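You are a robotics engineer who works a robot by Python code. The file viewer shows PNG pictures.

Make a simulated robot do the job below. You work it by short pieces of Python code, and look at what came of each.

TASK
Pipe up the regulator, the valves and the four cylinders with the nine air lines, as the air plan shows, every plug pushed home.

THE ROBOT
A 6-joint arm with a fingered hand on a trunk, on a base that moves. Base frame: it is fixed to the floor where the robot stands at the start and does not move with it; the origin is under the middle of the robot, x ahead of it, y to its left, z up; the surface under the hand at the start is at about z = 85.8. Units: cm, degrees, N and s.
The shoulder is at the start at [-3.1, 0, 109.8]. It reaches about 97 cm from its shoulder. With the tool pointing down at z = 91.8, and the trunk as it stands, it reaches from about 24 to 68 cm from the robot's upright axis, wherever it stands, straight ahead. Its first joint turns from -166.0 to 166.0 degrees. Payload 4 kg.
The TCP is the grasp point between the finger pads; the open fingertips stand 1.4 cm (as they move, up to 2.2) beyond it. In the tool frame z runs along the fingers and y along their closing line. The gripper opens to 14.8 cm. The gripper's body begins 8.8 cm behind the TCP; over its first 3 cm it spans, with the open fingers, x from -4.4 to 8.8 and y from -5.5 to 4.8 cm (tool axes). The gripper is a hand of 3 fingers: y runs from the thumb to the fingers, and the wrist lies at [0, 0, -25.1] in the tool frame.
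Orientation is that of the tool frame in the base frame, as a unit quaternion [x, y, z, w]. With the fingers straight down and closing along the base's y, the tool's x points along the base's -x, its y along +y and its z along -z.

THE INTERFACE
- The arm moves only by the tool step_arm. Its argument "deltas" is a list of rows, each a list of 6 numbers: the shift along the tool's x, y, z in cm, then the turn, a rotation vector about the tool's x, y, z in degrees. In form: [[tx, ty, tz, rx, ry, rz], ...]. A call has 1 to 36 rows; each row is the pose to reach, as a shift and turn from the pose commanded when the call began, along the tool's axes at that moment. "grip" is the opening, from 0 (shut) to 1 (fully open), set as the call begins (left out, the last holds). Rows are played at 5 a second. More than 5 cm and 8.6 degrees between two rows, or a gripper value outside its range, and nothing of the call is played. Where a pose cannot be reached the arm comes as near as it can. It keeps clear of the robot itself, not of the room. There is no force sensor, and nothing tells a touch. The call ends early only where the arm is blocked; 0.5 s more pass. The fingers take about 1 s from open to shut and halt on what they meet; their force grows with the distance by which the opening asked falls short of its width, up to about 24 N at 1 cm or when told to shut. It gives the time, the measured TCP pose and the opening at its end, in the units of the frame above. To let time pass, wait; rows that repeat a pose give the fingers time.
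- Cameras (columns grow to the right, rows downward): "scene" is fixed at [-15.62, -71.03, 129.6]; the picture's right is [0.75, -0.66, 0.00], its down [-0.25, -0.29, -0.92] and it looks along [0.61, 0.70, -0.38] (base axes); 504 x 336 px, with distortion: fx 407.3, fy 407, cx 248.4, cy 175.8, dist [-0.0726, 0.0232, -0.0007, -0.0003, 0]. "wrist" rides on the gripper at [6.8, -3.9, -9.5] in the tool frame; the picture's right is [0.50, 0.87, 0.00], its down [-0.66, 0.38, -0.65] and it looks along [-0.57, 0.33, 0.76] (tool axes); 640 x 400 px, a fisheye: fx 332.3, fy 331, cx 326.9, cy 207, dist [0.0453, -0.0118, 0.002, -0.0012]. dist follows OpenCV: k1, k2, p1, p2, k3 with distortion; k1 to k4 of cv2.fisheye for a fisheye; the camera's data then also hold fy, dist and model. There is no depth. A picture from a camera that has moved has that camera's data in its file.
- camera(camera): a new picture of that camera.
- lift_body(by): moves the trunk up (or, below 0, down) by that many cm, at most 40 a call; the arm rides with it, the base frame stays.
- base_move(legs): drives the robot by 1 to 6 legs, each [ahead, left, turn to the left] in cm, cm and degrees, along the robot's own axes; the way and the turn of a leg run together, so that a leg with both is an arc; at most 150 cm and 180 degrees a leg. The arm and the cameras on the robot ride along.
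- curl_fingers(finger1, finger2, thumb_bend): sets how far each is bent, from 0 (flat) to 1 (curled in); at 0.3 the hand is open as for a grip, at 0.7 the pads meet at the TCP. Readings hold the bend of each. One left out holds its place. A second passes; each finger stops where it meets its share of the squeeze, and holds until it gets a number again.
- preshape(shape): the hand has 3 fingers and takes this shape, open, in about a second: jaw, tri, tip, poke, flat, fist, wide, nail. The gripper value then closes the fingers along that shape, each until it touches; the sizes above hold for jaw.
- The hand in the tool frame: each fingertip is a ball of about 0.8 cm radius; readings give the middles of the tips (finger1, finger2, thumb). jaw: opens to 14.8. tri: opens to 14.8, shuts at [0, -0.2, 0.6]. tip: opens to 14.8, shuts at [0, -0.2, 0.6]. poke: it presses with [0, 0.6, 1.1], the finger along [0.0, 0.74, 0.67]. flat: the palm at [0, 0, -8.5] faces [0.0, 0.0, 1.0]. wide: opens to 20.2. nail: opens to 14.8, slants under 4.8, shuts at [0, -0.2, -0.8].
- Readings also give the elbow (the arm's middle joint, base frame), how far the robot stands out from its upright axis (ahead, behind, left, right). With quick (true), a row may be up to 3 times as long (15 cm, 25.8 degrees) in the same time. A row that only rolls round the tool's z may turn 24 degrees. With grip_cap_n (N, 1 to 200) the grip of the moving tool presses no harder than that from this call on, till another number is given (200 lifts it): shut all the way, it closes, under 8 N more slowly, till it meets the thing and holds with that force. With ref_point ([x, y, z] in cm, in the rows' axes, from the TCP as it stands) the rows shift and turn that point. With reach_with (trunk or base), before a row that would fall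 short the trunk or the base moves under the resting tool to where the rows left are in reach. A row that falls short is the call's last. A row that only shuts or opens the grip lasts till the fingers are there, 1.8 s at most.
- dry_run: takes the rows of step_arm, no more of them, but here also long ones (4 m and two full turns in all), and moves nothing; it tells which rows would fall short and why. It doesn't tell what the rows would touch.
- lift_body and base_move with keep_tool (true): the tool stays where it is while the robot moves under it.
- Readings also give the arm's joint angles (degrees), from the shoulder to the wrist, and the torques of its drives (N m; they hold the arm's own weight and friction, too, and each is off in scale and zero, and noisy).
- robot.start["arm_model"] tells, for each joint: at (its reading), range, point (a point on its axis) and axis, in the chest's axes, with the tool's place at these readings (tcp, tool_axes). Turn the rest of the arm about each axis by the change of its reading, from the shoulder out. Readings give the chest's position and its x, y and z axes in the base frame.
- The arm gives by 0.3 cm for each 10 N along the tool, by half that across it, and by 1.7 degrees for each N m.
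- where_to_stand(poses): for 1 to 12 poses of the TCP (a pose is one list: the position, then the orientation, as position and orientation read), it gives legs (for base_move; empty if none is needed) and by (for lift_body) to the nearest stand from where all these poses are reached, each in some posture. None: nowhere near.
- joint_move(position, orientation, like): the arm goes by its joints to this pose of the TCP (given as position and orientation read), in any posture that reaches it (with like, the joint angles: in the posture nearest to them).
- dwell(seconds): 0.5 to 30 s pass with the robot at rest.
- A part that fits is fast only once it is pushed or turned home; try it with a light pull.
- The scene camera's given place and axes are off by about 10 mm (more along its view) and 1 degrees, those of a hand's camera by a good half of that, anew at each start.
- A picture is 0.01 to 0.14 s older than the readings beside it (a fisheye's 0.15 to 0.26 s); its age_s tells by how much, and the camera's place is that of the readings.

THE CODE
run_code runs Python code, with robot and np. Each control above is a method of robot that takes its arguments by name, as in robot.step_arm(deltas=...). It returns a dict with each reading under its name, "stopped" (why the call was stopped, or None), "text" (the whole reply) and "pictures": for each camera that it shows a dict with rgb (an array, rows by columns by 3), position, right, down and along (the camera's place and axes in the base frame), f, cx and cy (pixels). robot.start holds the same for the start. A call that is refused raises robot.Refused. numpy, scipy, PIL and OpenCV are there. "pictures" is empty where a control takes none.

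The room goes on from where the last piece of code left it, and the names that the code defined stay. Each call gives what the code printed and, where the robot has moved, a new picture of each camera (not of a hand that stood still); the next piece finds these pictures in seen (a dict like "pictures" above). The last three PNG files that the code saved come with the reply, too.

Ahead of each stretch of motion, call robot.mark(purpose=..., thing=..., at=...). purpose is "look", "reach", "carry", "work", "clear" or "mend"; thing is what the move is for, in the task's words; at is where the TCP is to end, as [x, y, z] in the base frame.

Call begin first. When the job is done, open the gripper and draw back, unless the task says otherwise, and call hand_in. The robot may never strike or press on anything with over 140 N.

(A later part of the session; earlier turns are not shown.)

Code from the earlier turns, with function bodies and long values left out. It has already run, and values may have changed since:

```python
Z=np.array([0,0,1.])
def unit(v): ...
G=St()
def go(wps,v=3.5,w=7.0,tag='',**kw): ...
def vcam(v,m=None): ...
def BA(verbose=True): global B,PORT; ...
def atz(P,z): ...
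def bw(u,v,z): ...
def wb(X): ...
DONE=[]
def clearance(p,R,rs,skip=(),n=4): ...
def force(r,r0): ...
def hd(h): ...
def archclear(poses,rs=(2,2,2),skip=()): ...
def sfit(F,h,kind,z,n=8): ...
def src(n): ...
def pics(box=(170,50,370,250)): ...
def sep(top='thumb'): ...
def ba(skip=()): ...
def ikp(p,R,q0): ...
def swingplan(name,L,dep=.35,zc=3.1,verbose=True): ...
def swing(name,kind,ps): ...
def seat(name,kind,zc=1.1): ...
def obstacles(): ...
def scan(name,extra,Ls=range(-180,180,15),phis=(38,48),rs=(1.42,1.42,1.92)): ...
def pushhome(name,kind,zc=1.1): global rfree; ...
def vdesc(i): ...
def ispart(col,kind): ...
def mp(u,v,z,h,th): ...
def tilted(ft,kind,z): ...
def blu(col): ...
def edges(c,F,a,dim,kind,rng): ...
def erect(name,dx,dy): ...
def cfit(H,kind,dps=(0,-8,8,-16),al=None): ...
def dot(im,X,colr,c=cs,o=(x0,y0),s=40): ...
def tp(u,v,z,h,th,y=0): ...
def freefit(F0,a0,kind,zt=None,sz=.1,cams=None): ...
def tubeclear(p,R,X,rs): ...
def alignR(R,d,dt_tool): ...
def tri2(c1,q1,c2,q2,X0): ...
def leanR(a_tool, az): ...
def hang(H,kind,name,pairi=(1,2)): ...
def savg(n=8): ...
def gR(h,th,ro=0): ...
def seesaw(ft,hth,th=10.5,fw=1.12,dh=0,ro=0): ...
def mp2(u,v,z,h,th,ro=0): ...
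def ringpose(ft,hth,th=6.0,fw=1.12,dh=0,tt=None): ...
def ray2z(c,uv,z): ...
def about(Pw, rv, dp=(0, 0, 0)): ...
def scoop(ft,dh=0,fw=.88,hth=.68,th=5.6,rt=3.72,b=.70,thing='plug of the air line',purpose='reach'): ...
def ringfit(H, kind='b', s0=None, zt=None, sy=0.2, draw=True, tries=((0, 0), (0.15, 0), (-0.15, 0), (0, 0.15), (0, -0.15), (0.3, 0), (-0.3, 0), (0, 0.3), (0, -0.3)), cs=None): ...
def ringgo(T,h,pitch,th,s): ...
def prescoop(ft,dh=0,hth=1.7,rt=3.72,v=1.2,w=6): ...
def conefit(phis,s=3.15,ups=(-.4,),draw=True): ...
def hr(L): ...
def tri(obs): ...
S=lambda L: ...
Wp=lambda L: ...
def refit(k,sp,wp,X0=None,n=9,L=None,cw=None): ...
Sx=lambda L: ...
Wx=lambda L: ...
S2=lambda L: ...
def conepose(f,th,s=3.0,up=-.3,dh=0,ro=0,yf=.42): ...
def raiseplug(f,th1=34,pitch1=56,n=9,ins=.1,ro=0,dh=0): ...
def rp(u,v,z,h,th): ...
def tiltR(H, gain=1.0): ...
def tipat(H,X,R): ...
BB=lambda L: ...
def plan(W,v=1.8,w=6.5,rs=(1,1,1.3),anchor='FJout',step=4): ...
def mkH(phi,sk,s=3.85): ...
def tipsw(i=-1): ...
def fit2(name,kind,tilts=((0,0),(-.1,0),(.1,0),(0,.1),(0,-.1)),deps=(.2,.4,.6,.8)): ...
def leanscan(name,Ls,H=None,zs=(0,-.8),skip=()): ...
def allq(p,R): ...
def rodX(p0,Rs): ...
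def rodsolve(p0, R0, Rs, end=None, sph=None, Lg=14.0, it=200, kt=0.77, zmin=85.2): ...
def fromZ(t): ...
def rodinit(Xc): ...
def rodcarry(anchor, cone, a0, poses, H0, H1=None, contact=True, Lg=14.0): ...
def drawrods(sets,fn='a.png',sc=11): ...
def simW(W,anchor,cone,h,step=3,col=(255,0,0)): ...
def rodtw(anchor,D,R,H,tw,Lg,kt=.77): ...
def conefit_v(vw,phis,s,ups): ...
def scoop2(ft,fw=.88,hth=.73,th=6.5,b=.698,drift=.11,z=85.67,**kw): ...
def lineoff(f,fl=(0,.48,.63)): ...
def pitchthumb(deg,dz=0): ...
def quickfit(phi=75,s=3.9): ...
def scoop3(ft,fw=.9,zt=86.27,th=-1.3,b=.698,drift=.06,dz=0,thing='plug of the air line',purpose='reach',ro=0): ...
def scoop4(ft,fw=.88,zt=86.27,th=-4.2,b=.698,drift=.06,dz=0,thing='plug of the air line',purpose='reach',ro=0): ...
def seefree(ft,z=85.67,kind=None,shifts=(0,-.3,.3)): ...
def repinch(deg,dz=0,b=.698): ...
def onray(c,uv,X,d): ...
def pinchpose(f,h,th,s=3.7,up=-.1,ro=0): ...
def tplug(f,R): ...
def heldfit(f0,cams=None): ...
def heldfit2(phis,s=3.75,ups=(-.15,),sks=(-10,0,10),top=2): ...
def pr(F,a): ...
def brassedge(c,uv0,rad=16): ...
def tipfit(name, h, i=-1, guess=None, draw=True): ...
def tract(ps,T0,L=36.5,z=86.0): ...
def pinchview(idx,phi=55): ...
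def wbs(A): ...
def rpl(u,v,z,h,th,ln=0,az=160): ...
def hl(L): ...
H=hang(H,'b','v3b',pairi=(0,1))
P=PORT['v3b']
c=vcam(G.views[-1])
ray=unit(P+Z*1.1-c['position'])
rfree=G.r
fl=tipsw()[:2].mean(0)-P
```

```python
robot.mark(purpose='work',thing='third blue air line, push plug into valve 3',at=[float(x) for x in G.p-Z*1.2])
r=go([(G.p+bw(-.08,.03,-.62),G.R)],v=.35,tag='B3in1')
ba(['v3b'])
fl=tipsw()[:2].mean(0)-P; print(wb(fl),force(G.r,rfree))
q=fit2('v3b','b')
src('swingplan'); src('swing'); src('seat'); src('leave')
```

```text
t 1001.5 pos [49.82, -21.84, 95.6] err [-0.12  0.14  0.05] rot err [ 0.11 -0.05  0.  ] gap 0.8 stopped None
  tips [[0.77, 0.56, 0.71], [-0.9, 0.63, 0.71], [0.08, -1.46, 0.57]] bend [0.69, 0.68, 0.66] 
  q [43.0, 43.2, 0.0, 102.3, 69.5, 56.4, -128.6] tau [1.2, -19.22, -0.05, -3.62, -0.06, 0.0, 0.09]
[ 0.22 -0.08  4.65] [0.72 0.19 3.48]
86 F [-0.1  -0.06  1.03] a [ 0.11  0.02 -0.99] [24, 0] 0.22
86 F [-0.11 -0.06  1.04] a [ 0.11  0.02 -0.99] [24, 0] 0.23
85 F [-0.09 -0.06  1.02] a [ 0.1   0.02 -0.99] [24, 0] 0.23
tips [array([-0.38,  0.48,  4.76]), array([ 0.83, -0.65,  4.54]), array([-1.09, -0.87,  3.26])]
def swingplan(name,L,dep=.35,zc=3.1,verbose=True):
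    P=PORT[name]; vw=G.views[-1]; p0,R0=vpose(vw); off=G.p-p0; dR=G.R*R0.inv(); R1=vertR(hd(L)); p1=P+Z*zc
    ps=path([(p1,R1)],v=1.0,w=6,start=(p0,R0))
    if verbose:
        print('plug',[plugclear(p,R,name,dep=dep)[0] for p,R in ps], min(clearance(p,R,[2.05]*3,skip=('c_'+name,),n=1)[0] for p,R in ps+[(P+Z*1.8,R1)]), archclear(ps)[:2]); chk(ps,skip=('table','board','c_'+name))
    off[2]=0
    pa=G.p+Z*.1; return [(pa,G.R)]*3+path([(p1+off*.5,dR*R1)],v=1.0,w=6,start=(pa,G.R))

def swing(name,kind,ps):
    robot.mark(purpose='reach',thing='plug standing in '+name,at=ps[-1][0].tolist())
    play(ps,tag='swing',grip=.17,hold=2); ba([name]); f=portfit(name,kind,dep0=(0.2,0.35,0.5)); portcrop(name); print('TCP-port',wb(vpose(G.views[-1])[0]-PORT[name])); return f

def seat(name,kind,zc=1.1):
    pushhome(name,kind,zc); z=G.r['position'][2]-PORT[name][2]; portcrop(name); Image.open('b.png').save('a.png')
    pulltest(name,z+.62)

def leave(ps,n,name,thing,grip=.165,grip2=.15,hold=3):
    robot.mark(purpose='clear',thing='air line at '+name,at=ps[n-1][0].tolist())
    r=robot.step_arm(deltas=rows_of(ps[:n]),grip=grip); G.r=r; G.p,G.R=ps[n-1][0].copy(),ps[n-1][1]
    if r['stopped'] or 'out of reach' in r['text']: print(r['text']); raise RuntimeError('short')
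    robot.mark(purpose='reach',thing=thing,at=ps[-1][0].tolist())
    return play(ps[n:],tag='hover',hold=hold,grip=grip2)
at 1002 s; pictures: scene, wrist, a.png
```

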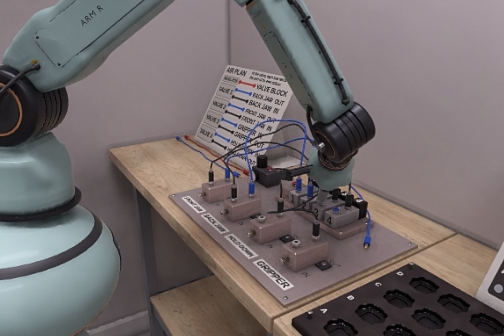

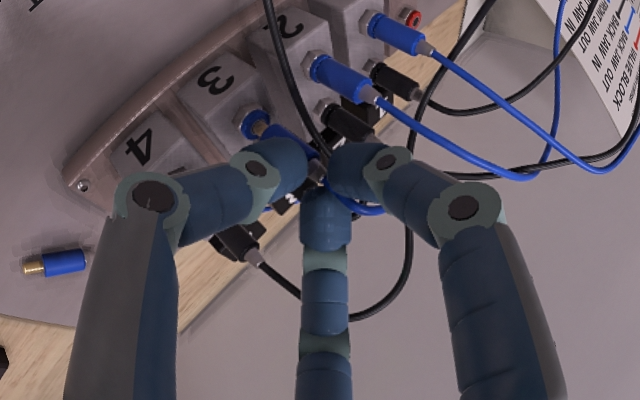

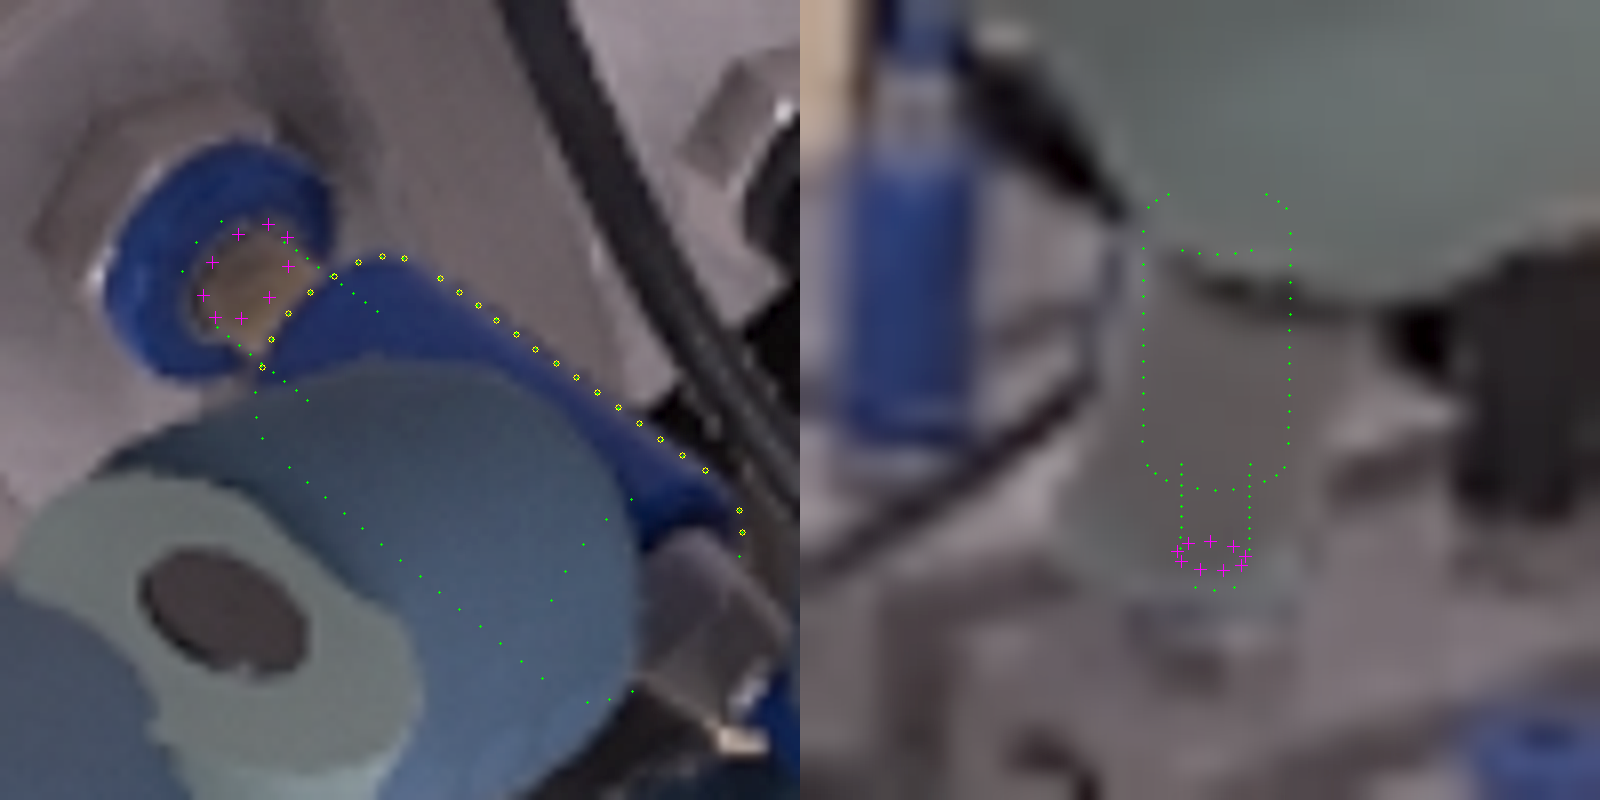

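```python
pinchview([-2,-1]); pics((270,110,420,260)); print(sep())
```

```text
1.67
at 1002 s; pictures: a.png, w.png, s.png
```

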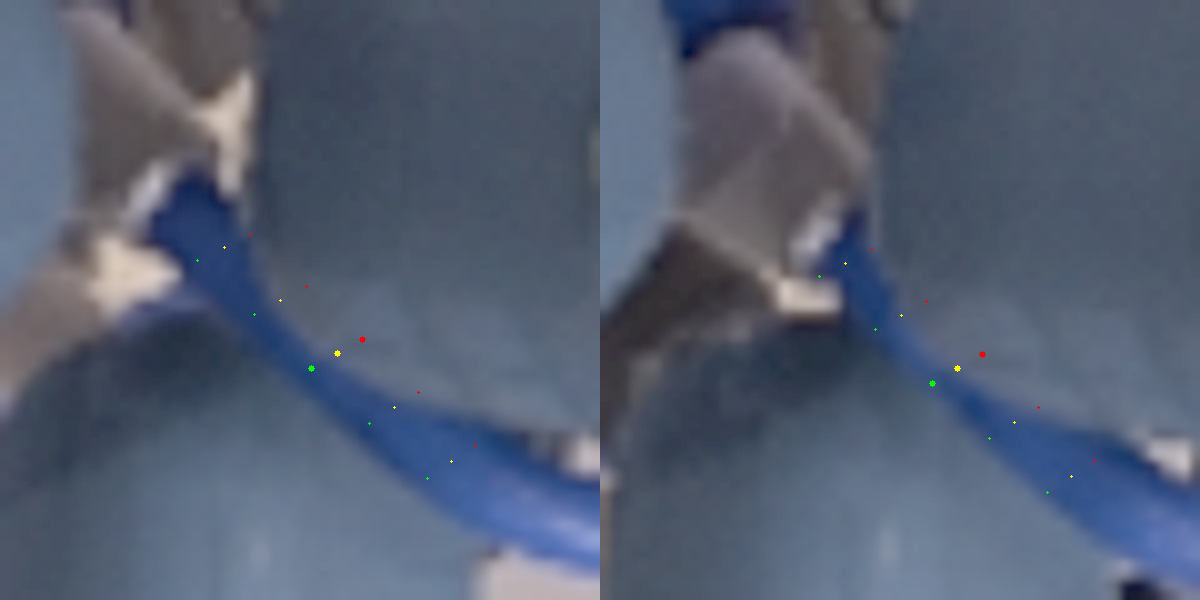

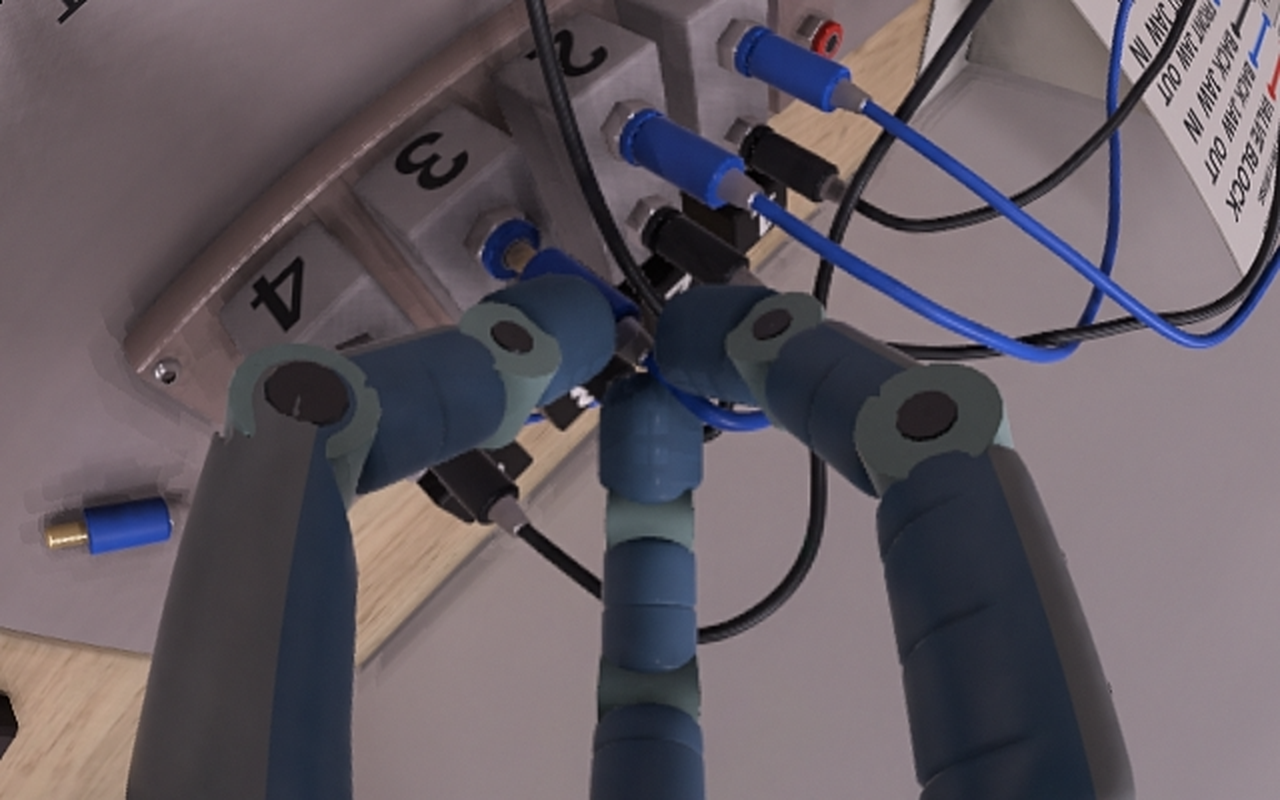

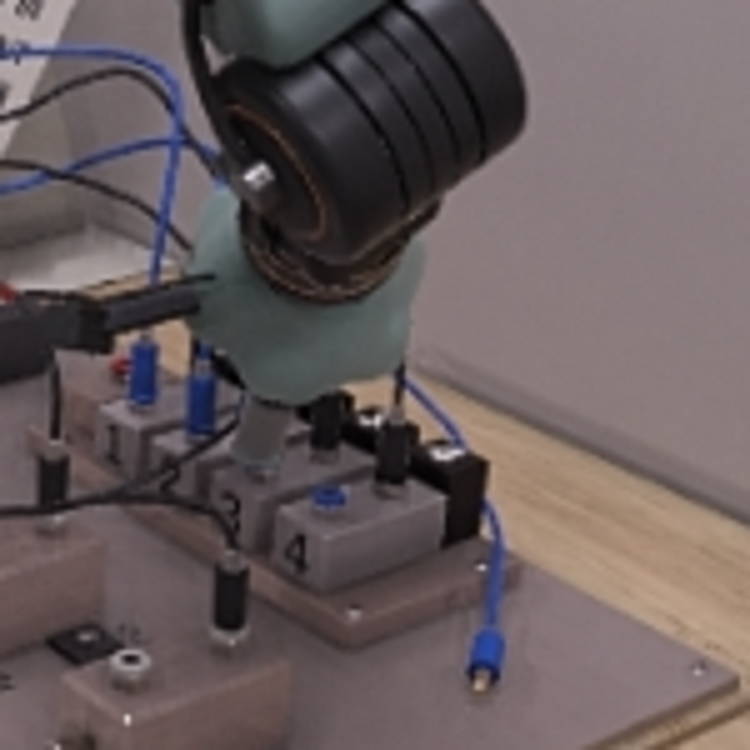

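```python
r=go([(G.p+bw(-.05,.02,-.6),G.R)],v=.35,tag='B3in2')
ba(['v3b'])
fl=tipsw()[:2].mean(0)-P; print(wb(fl),force(G.r,rfree),sep())
q=fit2('v3b','b')
```

```text
t 1003.0 pos [49.9, -21.67, 95.2] err [0.   0.28 0.25] rot err [ 0.09 -0.1   0.09] gap 0.57 stopped None
  tips [[0.79, 0.28, 0.65], [-0.85, 0.24, 0.57], [-0.01, -1.57, 0.62]] bend [0.7, 0.7, 0.66] 
  q [43.0, 43.6, 0.0, 102.2, 69.8, 56.3, -129.1] tau [1.11, -17.25, 0.01, -2.86, -0.43, -0.53, 0.07]
[-0.02 -0.19  4.03] [0.75 0.14 7.15] 1.64
72 F [-0.11 -0.03  0.71] a [ 0.15  0.04 -0.99] [21, 0] 0.23
72 F [-0.12 -0.03  0.73] a [ 0.16  0.05 -0.99] [21, 0] 0.23
70 F [-0.1  -0.03  0.7 ] a [ 0.14  0.04 -0.99] [21, 0] 0.25
tips [array([-0.57,  0.41,  4.16]), array([ 0.52, -0.79,  3.92]), array([-1.05, -0.89,  2.69])]
at 1003 s; pictures: scene, wrist, a.png
```

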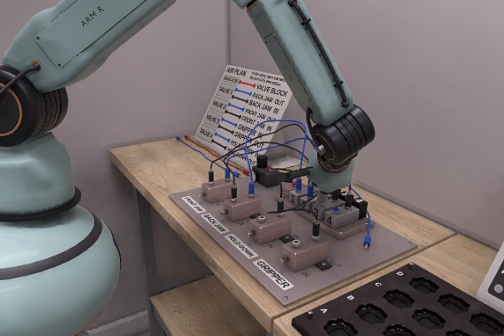

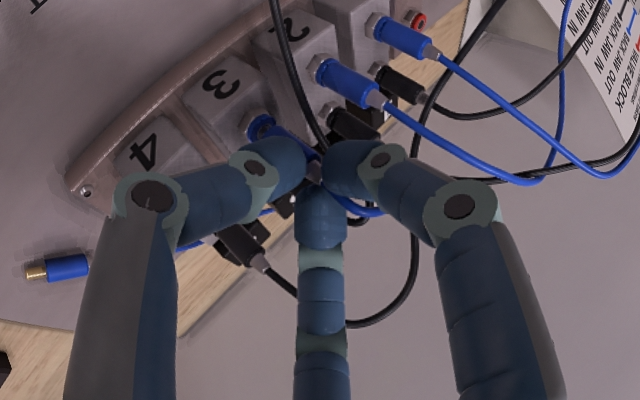

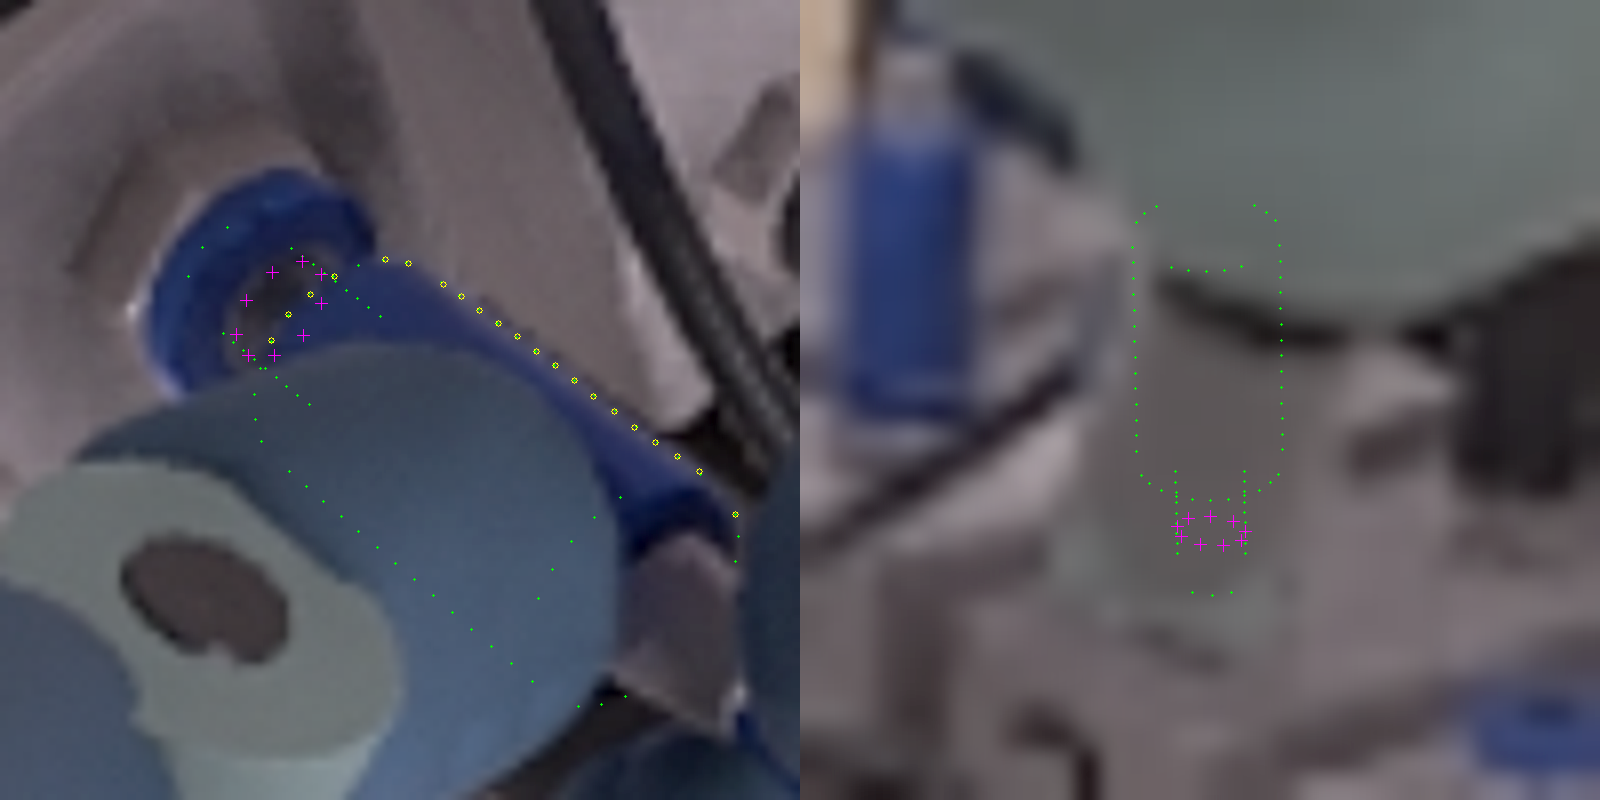

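```python
for L in (165,172,180,190):
    print(L); ps=swingplan('v3b',L,dep=.5,zc=2.95)
```

```text
165
plug [0.23, 0.28, 0.32, 0.36, 0.39, 0.42, 0.44, 0.41, 0.39, 0.4, 0.44, 0.48, 0.51, 0.52] (0.05, 'f1.1', 'P_v2k') [(-1.0, 'f1.2', 'K3', 11), (0.7, 'f1.1', 'K2', 13)]
rows 14 end q [23. 40.  0. 92.  2. 44.  0.] min margin [122.  75.  99.  41.  94.  61.  45.] min q6 31 max step 14 err 0.00 clear ((0.54, 'f1.1', 'P_v2k'), 13)
172
plug [0.24, 0.29, 0.33, 0.37, 0.41, 0.44, 0.42, 0.39, 0.39, 0.43, 0.47, 0.51, 0.52] (0.0, 'f1.1', 'P_v2k') [(-0.9, 'f1.2', 'K3', 11), (0.7, 'f1.1', 'K2', 12)]
rows 13 end q [23. 40.  0. 92.  2. 44. -7.] min margin [122.  75.  99.  41.  94.  61.  46.] min q6 32 max step 14 err 0.00 clear ((0.51, 'f1.1', 'P_v2k'), 12)
180
plug [0.24, 0.3, 0.35, 0.4, 0.43, 0.45, 0.4, 0.39, 0.42, 0.47, 0.51, 0.52] (0.25, 'f1.1', 'P_v2k') [(-1.0, 'f1.2', 'K3', 11), (0.8, 'f2.1', 'K4', 10)]
rows 12 end q [ 23.  40.   0.  92.   2.  44. -15.] min margin [122.  75.  99.  42.  95.  62.  46.] min q6 33 max step 14 err 0.00 clear ((0.57, 'f1.2', 'P_v2b'), 9)
190
plug [0.25, 0.31, 0.37, 0.42, 0.46, 0.42, 0.39, 0.42, 0.47, 0.51, 0.52] (-0.23, 'f1.1', 'P_v2b') [(-0.8, 'f1.2', 'K3', 10), (0.4, 'f2.1', 'K4', 10)]
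rows 11 end q [ 23.  40.   0.  92.   2.  44. -25.] min margin [122.  75.  99.  43.  95.  62.  46.] min q6 35 max step 13 err 0.01 clear ((0.14, 'f1.1', 'P_v2b'), 10)
at 1003 s; pictures: none, as the robot has not moved
```

```python
ps=swingplan('v3b',179,dep=.5,zc=2.95,verbose=False)
f=swing('v3b','b',ps)
pics((270,110,420,260))
```

```text
t 1006.7 pos [50.34, -21.19, 93.75] err [-0.13  0.12 -0.1 ] rot err [-0.16  0.15  0.  ] gap 2.63 stopped None
  tips [[1.78, 1.01, 0.66], [-1.82, 1.03, 0.65], [-0.01, -2.1, 0.62]] bend [0.63, 0.63, 0.62] 
  q [22.5, 39.7, 0.0, 92.3, 1.8, 44.1, -13.1] tau [-0.08, -21.9, -0.06, -5.41, 0.06, -0.14, 0.04]
gap 0.66 axis [ 0.03 -0.01 -1.  ] tilt 1.9 at port [-0.01 -0.02] [36] rms 0.30 sd [0.01 0.02 0.05 0.02 0.01] | tool F [-0.    0.06  2.25] [0.   0.04 1.  ]
TCP-port [-0.09  0.    2.9 ]
at 1007 s; pictures: scene, wrist, b.png, w.png, s.png
```

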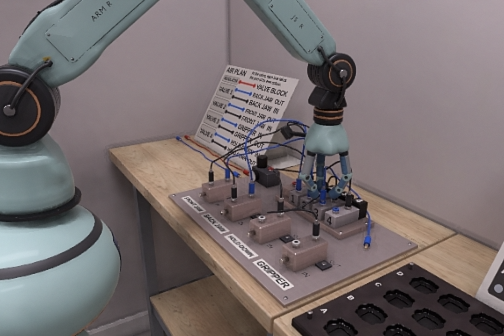

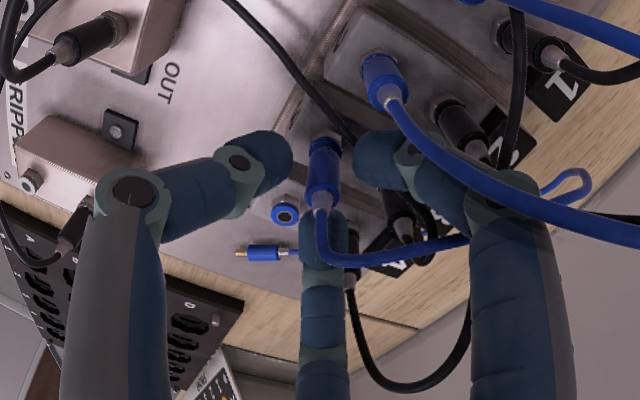

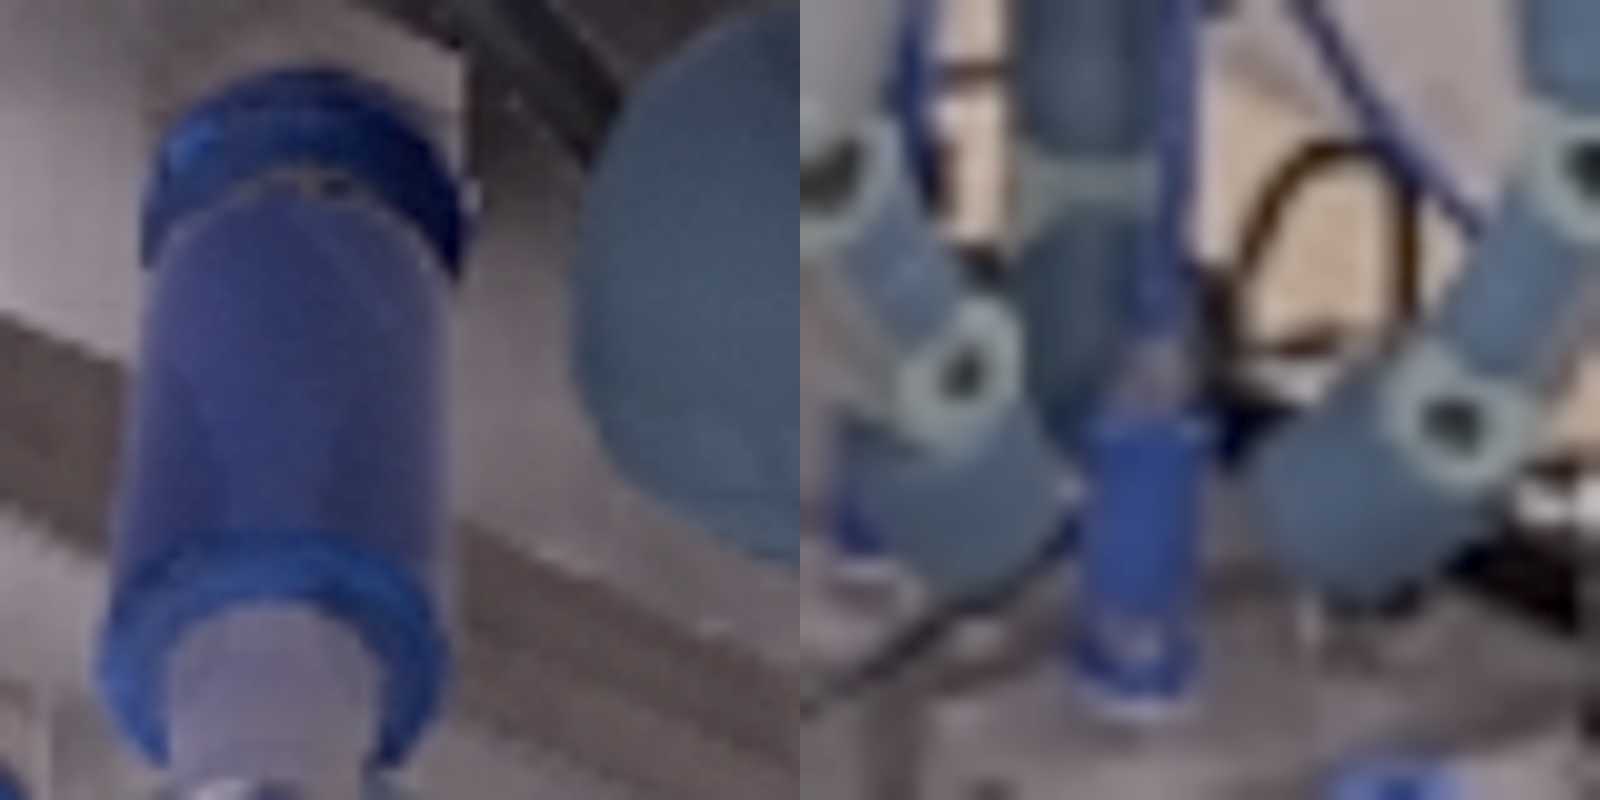

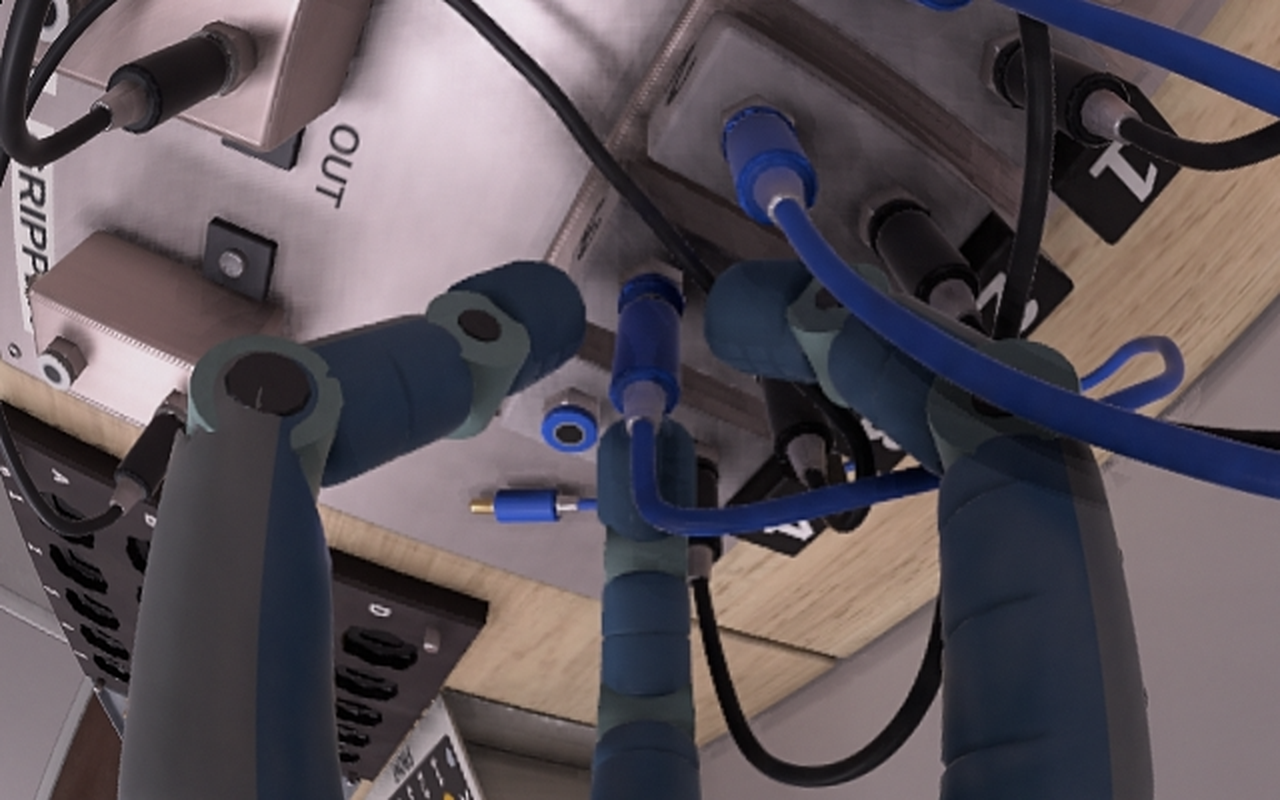

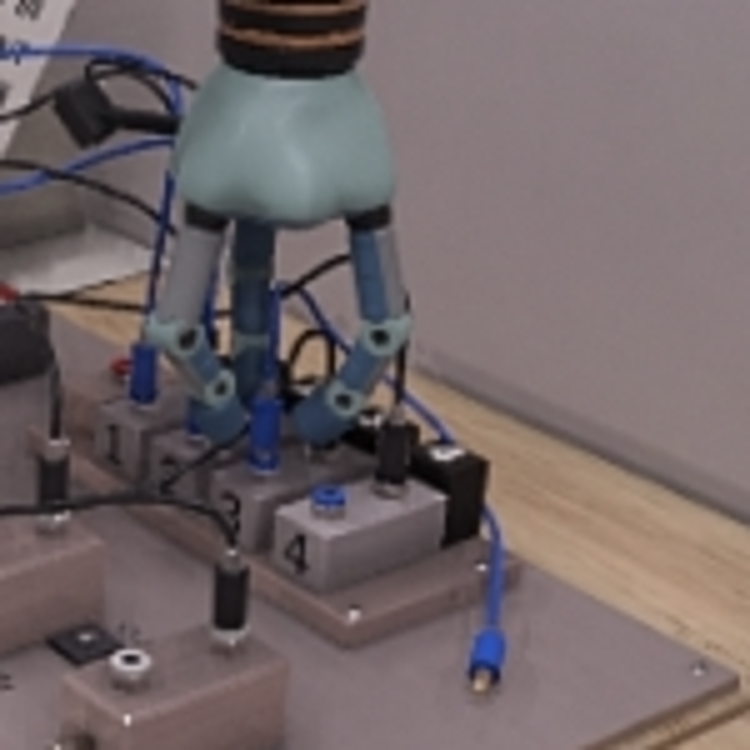

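```python
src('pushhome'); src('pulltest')
seat('v3b','b')
```

```text
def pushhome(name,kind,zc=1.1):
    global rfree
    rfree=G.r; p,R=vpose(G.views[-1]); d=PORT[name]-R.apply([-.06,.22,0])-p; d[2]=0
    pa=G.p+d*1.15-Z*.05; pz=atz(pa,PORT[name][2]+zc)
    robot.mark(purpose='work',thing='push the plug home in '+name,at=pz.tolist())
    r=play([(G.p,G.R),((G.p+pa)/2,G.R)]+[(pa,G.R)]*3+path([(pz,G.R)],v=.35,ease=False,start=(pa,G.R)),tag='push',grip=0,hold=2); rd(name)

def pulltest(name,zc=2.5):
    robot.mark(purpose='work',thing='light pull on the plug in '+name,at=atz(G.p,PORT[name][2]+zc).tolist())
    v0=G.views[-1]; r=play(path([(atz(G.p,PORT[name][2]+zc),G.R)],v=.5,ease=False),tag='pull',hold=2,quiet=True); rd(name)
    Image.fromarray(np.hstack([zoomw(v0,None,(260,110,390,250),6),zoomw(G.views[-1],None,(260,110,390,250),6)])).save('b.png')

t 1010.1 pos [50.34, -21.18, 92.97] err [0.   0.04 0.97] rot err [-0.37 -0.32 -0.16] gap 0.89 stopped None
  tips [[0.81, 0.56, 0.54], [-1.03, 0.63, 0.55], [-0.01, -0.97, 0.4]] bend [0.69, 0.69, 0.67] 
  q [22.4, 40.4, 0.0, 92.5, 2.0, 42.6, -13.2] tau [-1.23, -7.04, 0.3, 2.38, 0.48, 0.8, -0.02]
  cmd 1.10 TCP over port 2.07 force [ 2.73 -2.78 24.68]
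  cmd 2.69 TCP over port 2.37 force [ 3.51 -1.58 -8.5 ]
at 1011 s; pictures: scene, wrist, a.png, b.png
```

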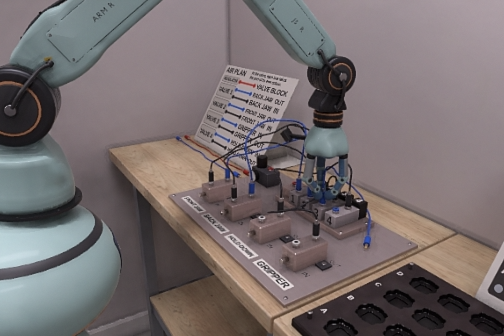

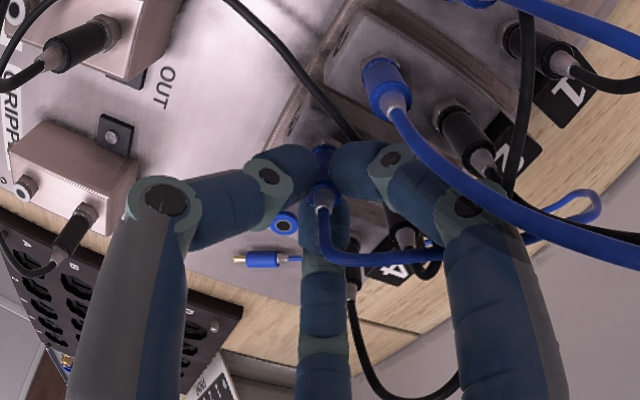

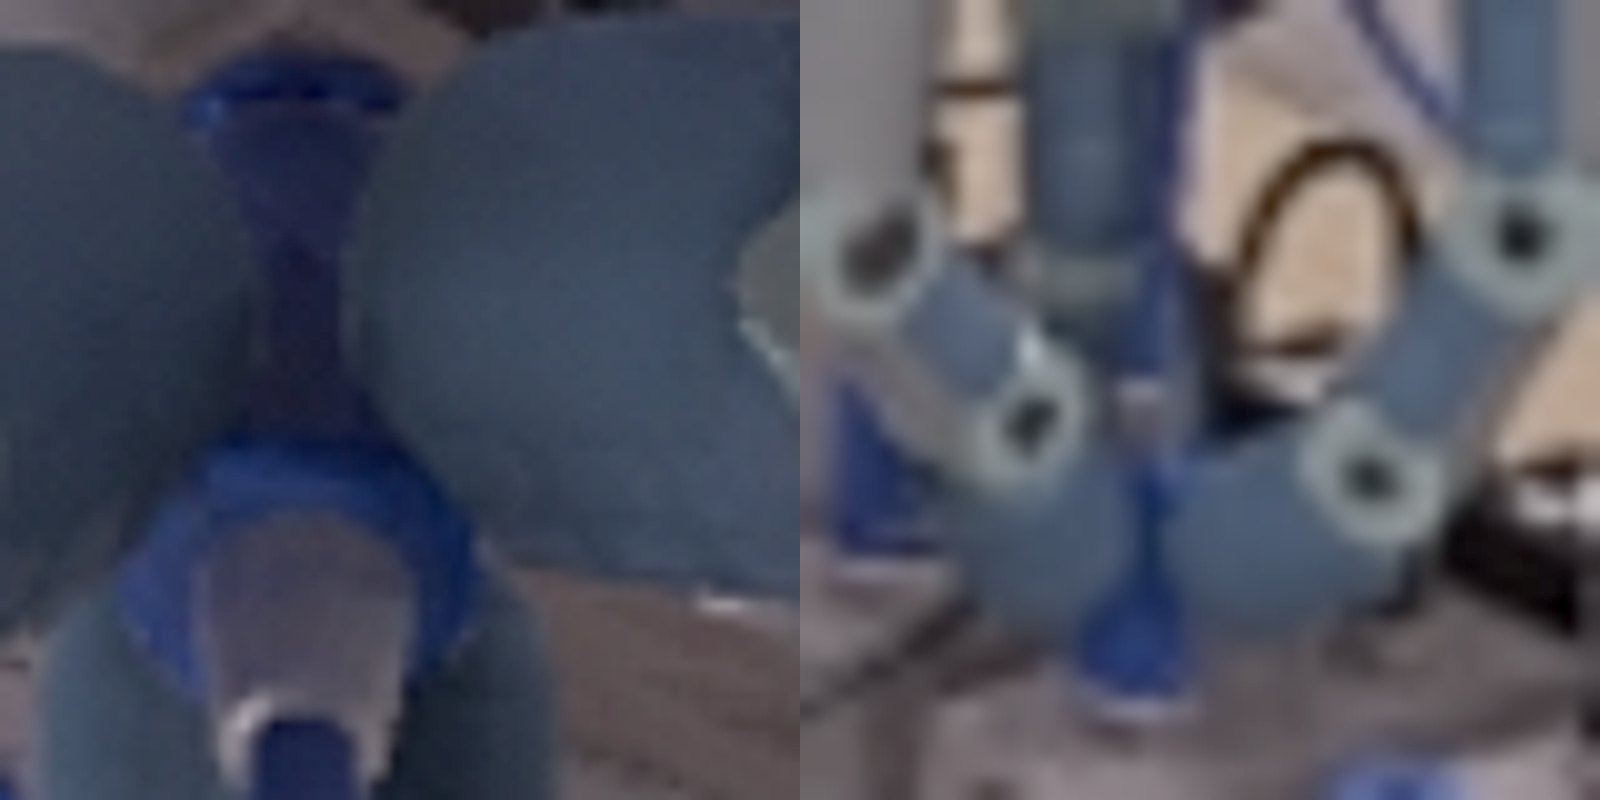

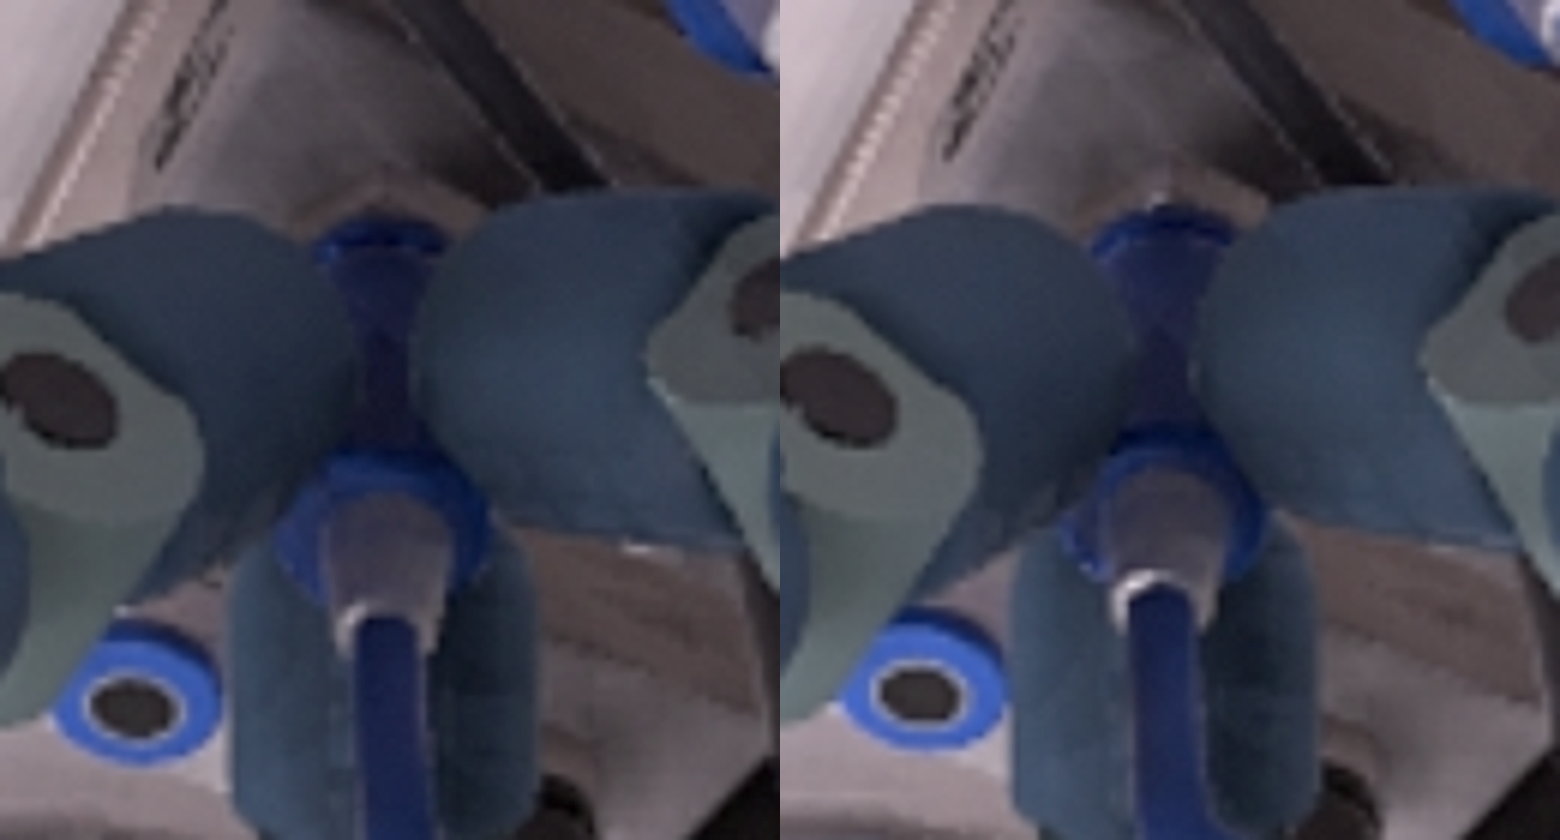

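```python
DONE.append('v3b'); D0=list(DONE)
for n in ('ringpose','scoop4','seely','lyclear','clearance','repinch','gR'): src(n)
ft=sfit(bw(54.3,-26.0,86.43),222,'b',86.43)
```

```text
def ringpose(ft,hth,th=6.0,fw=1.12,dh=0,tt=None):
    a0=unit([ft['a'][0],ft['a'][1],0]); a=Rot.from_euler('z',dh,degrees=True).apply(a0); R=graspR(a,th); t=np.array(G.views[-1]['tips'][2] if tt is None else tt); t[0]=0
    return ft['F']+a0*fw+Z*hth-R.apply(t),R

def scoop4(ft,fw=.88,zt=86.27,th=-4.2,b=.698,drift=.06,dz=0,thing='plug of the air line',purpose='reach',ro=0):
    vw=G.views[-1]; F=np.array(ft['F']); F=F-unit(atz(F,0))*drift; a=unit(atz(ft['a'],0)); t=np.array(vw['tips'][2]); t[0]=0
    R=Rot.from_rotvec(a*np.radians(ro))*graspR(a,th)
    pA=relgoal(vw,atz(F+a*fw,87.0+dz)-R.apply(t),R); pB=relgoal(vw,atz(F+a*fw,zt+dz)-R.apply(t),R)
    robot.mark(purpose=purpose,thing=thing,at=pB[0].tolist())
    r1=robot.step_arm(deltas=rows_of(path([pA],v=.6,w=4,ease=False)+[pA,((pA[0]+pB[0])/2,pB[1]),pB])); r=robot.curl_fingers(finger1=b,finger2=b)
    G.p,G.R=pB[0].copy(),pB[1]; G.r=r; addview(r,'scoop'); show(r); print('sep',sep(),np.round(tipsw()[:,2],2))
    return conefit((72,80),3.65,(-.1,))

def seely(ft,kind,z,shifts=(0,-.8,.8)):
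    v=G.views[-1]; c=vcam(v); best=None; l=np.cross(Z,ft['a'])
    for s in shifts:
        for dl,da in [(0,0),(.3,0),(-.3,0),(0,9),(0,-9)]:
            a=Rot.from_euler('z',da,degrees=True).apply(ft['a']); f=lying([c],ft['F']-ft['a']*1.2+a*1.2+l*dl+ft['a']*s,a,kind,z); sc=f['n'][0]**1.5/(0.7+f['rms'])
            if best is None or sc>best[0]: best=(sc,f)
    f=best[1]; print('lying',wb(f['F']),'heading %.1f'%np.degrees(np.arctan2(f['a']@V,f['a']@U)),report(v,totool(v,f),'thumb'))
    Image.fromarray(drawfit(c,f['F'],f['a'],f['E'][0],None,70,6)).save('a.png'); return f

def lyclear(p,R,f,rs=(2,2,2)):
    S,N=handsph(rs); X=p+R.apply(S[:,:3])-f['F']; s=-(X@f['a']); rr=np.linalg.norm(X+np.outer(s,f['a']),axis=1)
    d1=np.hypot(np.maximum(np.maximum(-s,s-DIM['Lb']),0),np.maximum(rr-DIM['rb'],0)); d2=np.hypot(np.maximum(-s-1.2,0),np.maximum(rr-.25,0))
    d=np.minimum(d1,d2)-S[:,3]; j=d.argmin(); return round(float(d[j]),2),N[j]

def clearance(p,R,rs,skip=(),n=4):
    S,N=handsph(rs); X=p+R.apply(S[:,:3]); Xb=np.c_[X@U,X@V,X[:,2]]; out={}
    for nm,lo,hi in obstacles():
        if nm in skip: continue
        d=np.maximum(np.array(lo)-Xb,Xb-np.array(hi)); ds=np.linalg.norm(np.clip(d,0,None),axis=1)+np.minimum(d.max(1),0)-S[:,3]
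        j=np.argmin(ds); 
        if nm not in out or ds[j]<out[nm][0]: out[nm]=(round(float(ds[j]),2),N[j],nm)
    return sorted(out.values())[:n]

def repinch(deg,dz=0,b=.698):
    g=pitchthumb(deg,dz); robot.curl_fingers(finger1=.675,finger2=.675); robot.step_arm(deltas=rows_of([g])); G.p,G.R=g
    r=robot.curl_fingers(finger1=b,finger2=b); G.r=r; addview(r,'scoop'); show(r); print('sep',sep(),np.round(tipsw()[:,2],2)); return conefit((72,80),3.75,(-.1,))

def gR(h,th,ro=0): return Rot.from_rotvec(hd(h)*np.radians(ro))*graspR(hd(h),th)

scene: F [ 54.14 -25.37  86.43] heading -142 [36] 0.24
at 1011 s; pictures: c.png
```

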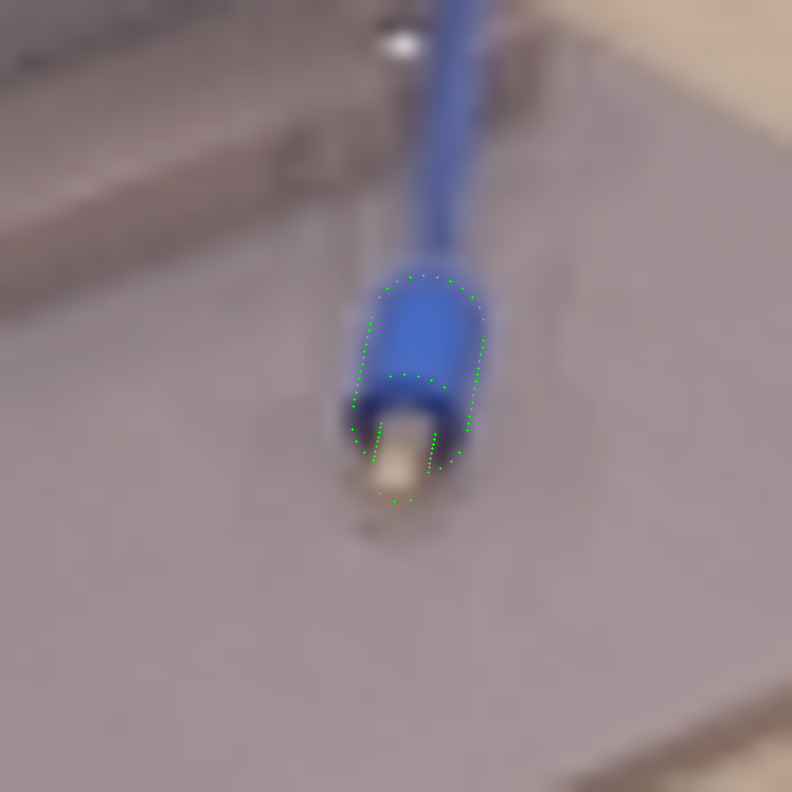

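```python
for o in obstacles():
    if o[1][0]>48 and o[1][1]<-12: print(o)
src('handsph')
tt=[0,-4.3,.58]
for ro in (-15,-10,-5,0,5,10,15):
    R=gR(218,-1.8,ro); p=atz(ft['F']+hd(218)*.86,86.27+.77)-R.apply(tt)
    print(ro,clearance(p,R,(1.5,1.5,4.3),skip=('table','board'),n=3), archclear([(p,R)],rs=(1.5,1.5,4.3))[:1], np.round(ikp(p,R,np.array(G.r['joint angles'])))[:8])
```

```text
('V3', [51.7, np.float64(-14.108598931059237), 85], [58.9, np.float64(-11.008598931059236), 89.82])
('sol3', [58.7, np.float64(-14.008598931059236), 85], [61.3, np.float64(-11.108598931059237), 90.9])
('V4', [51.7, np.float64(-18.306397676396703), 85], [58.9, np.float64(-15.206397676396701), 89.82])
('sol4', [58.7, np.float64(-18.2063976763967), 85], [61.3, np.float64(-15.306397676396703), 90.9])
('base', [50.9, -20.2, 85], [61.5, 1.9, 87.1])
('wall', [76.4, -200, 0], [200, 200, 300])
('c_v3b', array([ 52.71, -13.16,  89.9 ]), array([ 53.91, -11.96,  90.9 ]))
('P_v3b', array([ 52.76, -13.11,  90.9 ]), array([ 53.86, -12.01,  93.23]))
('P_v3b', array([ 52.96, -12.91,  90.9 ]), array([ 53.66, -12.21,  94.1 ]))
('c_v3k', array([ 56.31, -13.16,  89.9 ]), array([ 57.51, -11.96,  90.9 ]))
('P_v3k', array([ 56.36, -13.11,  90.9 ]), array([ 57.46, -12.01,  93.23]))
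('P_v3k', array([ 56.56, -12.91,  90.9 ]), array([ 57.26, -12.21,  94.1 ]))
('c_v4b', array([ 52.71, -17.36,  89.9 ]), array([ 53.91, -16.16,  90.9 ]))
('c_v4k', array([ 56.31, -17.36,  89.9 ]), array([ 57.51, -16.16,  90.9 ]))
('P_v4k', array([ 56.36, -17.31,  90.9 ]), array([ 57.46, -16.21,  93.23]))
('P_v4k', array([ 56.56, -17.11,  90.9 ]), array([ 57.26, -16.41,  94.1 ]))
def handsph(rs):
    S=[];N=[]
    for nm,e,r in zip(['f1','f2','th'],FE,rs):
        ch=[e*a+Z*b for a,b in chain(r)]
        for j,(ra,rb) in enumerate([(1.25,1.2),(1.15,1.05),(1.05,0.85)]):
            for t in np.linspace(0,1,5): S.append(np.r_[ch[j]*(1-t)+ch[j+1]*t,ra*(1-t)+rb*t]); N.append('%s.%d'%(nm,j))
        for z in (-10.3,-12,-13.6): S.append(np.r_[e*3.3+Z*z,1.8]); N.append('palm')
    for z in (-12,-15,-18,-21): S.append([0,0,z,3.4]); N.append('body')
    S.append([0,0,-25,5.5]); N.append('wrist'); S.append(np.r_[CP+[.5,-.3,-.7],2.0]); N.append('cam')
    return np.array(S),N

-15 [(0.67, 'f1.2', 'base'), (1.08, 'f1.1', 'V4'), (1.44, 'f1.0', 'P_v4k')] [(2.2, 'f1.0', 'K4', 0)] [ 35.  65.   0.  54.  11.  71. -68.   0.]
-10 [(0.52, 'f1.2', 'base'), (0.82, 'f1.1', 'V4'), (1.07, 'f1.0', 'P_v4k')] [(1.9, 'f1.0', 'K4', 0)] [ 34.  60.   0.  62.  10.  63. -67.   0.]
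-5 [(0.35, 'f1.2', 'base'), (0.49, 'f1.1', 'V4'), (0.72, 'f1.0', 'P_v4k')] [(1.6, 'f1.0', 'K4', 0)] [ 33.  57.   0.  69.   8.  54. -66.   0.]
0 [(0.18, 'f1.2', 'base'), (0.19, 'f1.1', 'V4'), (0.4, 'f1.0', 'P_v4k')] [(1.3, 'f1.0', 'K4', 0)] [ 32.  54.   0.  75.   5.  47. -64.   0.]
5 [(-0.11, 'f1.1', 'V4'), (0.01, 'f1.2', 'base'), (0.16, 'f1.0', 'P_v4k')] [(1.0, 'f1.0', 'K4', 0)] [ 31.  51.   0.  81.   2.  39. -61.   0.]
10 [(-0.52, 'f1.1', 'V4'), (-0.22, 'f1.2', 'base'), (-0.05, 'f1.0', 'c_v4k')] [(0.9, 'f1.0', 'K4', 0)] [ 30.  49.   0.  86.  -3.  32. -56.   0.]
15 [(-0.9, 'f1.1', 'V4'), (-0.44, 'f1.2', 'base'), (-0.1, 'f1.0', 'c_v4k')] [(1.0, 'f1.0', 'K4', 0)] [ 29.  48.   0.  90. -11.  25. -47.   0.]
at 1011 s; pictures: none, as the robot has not moved
```

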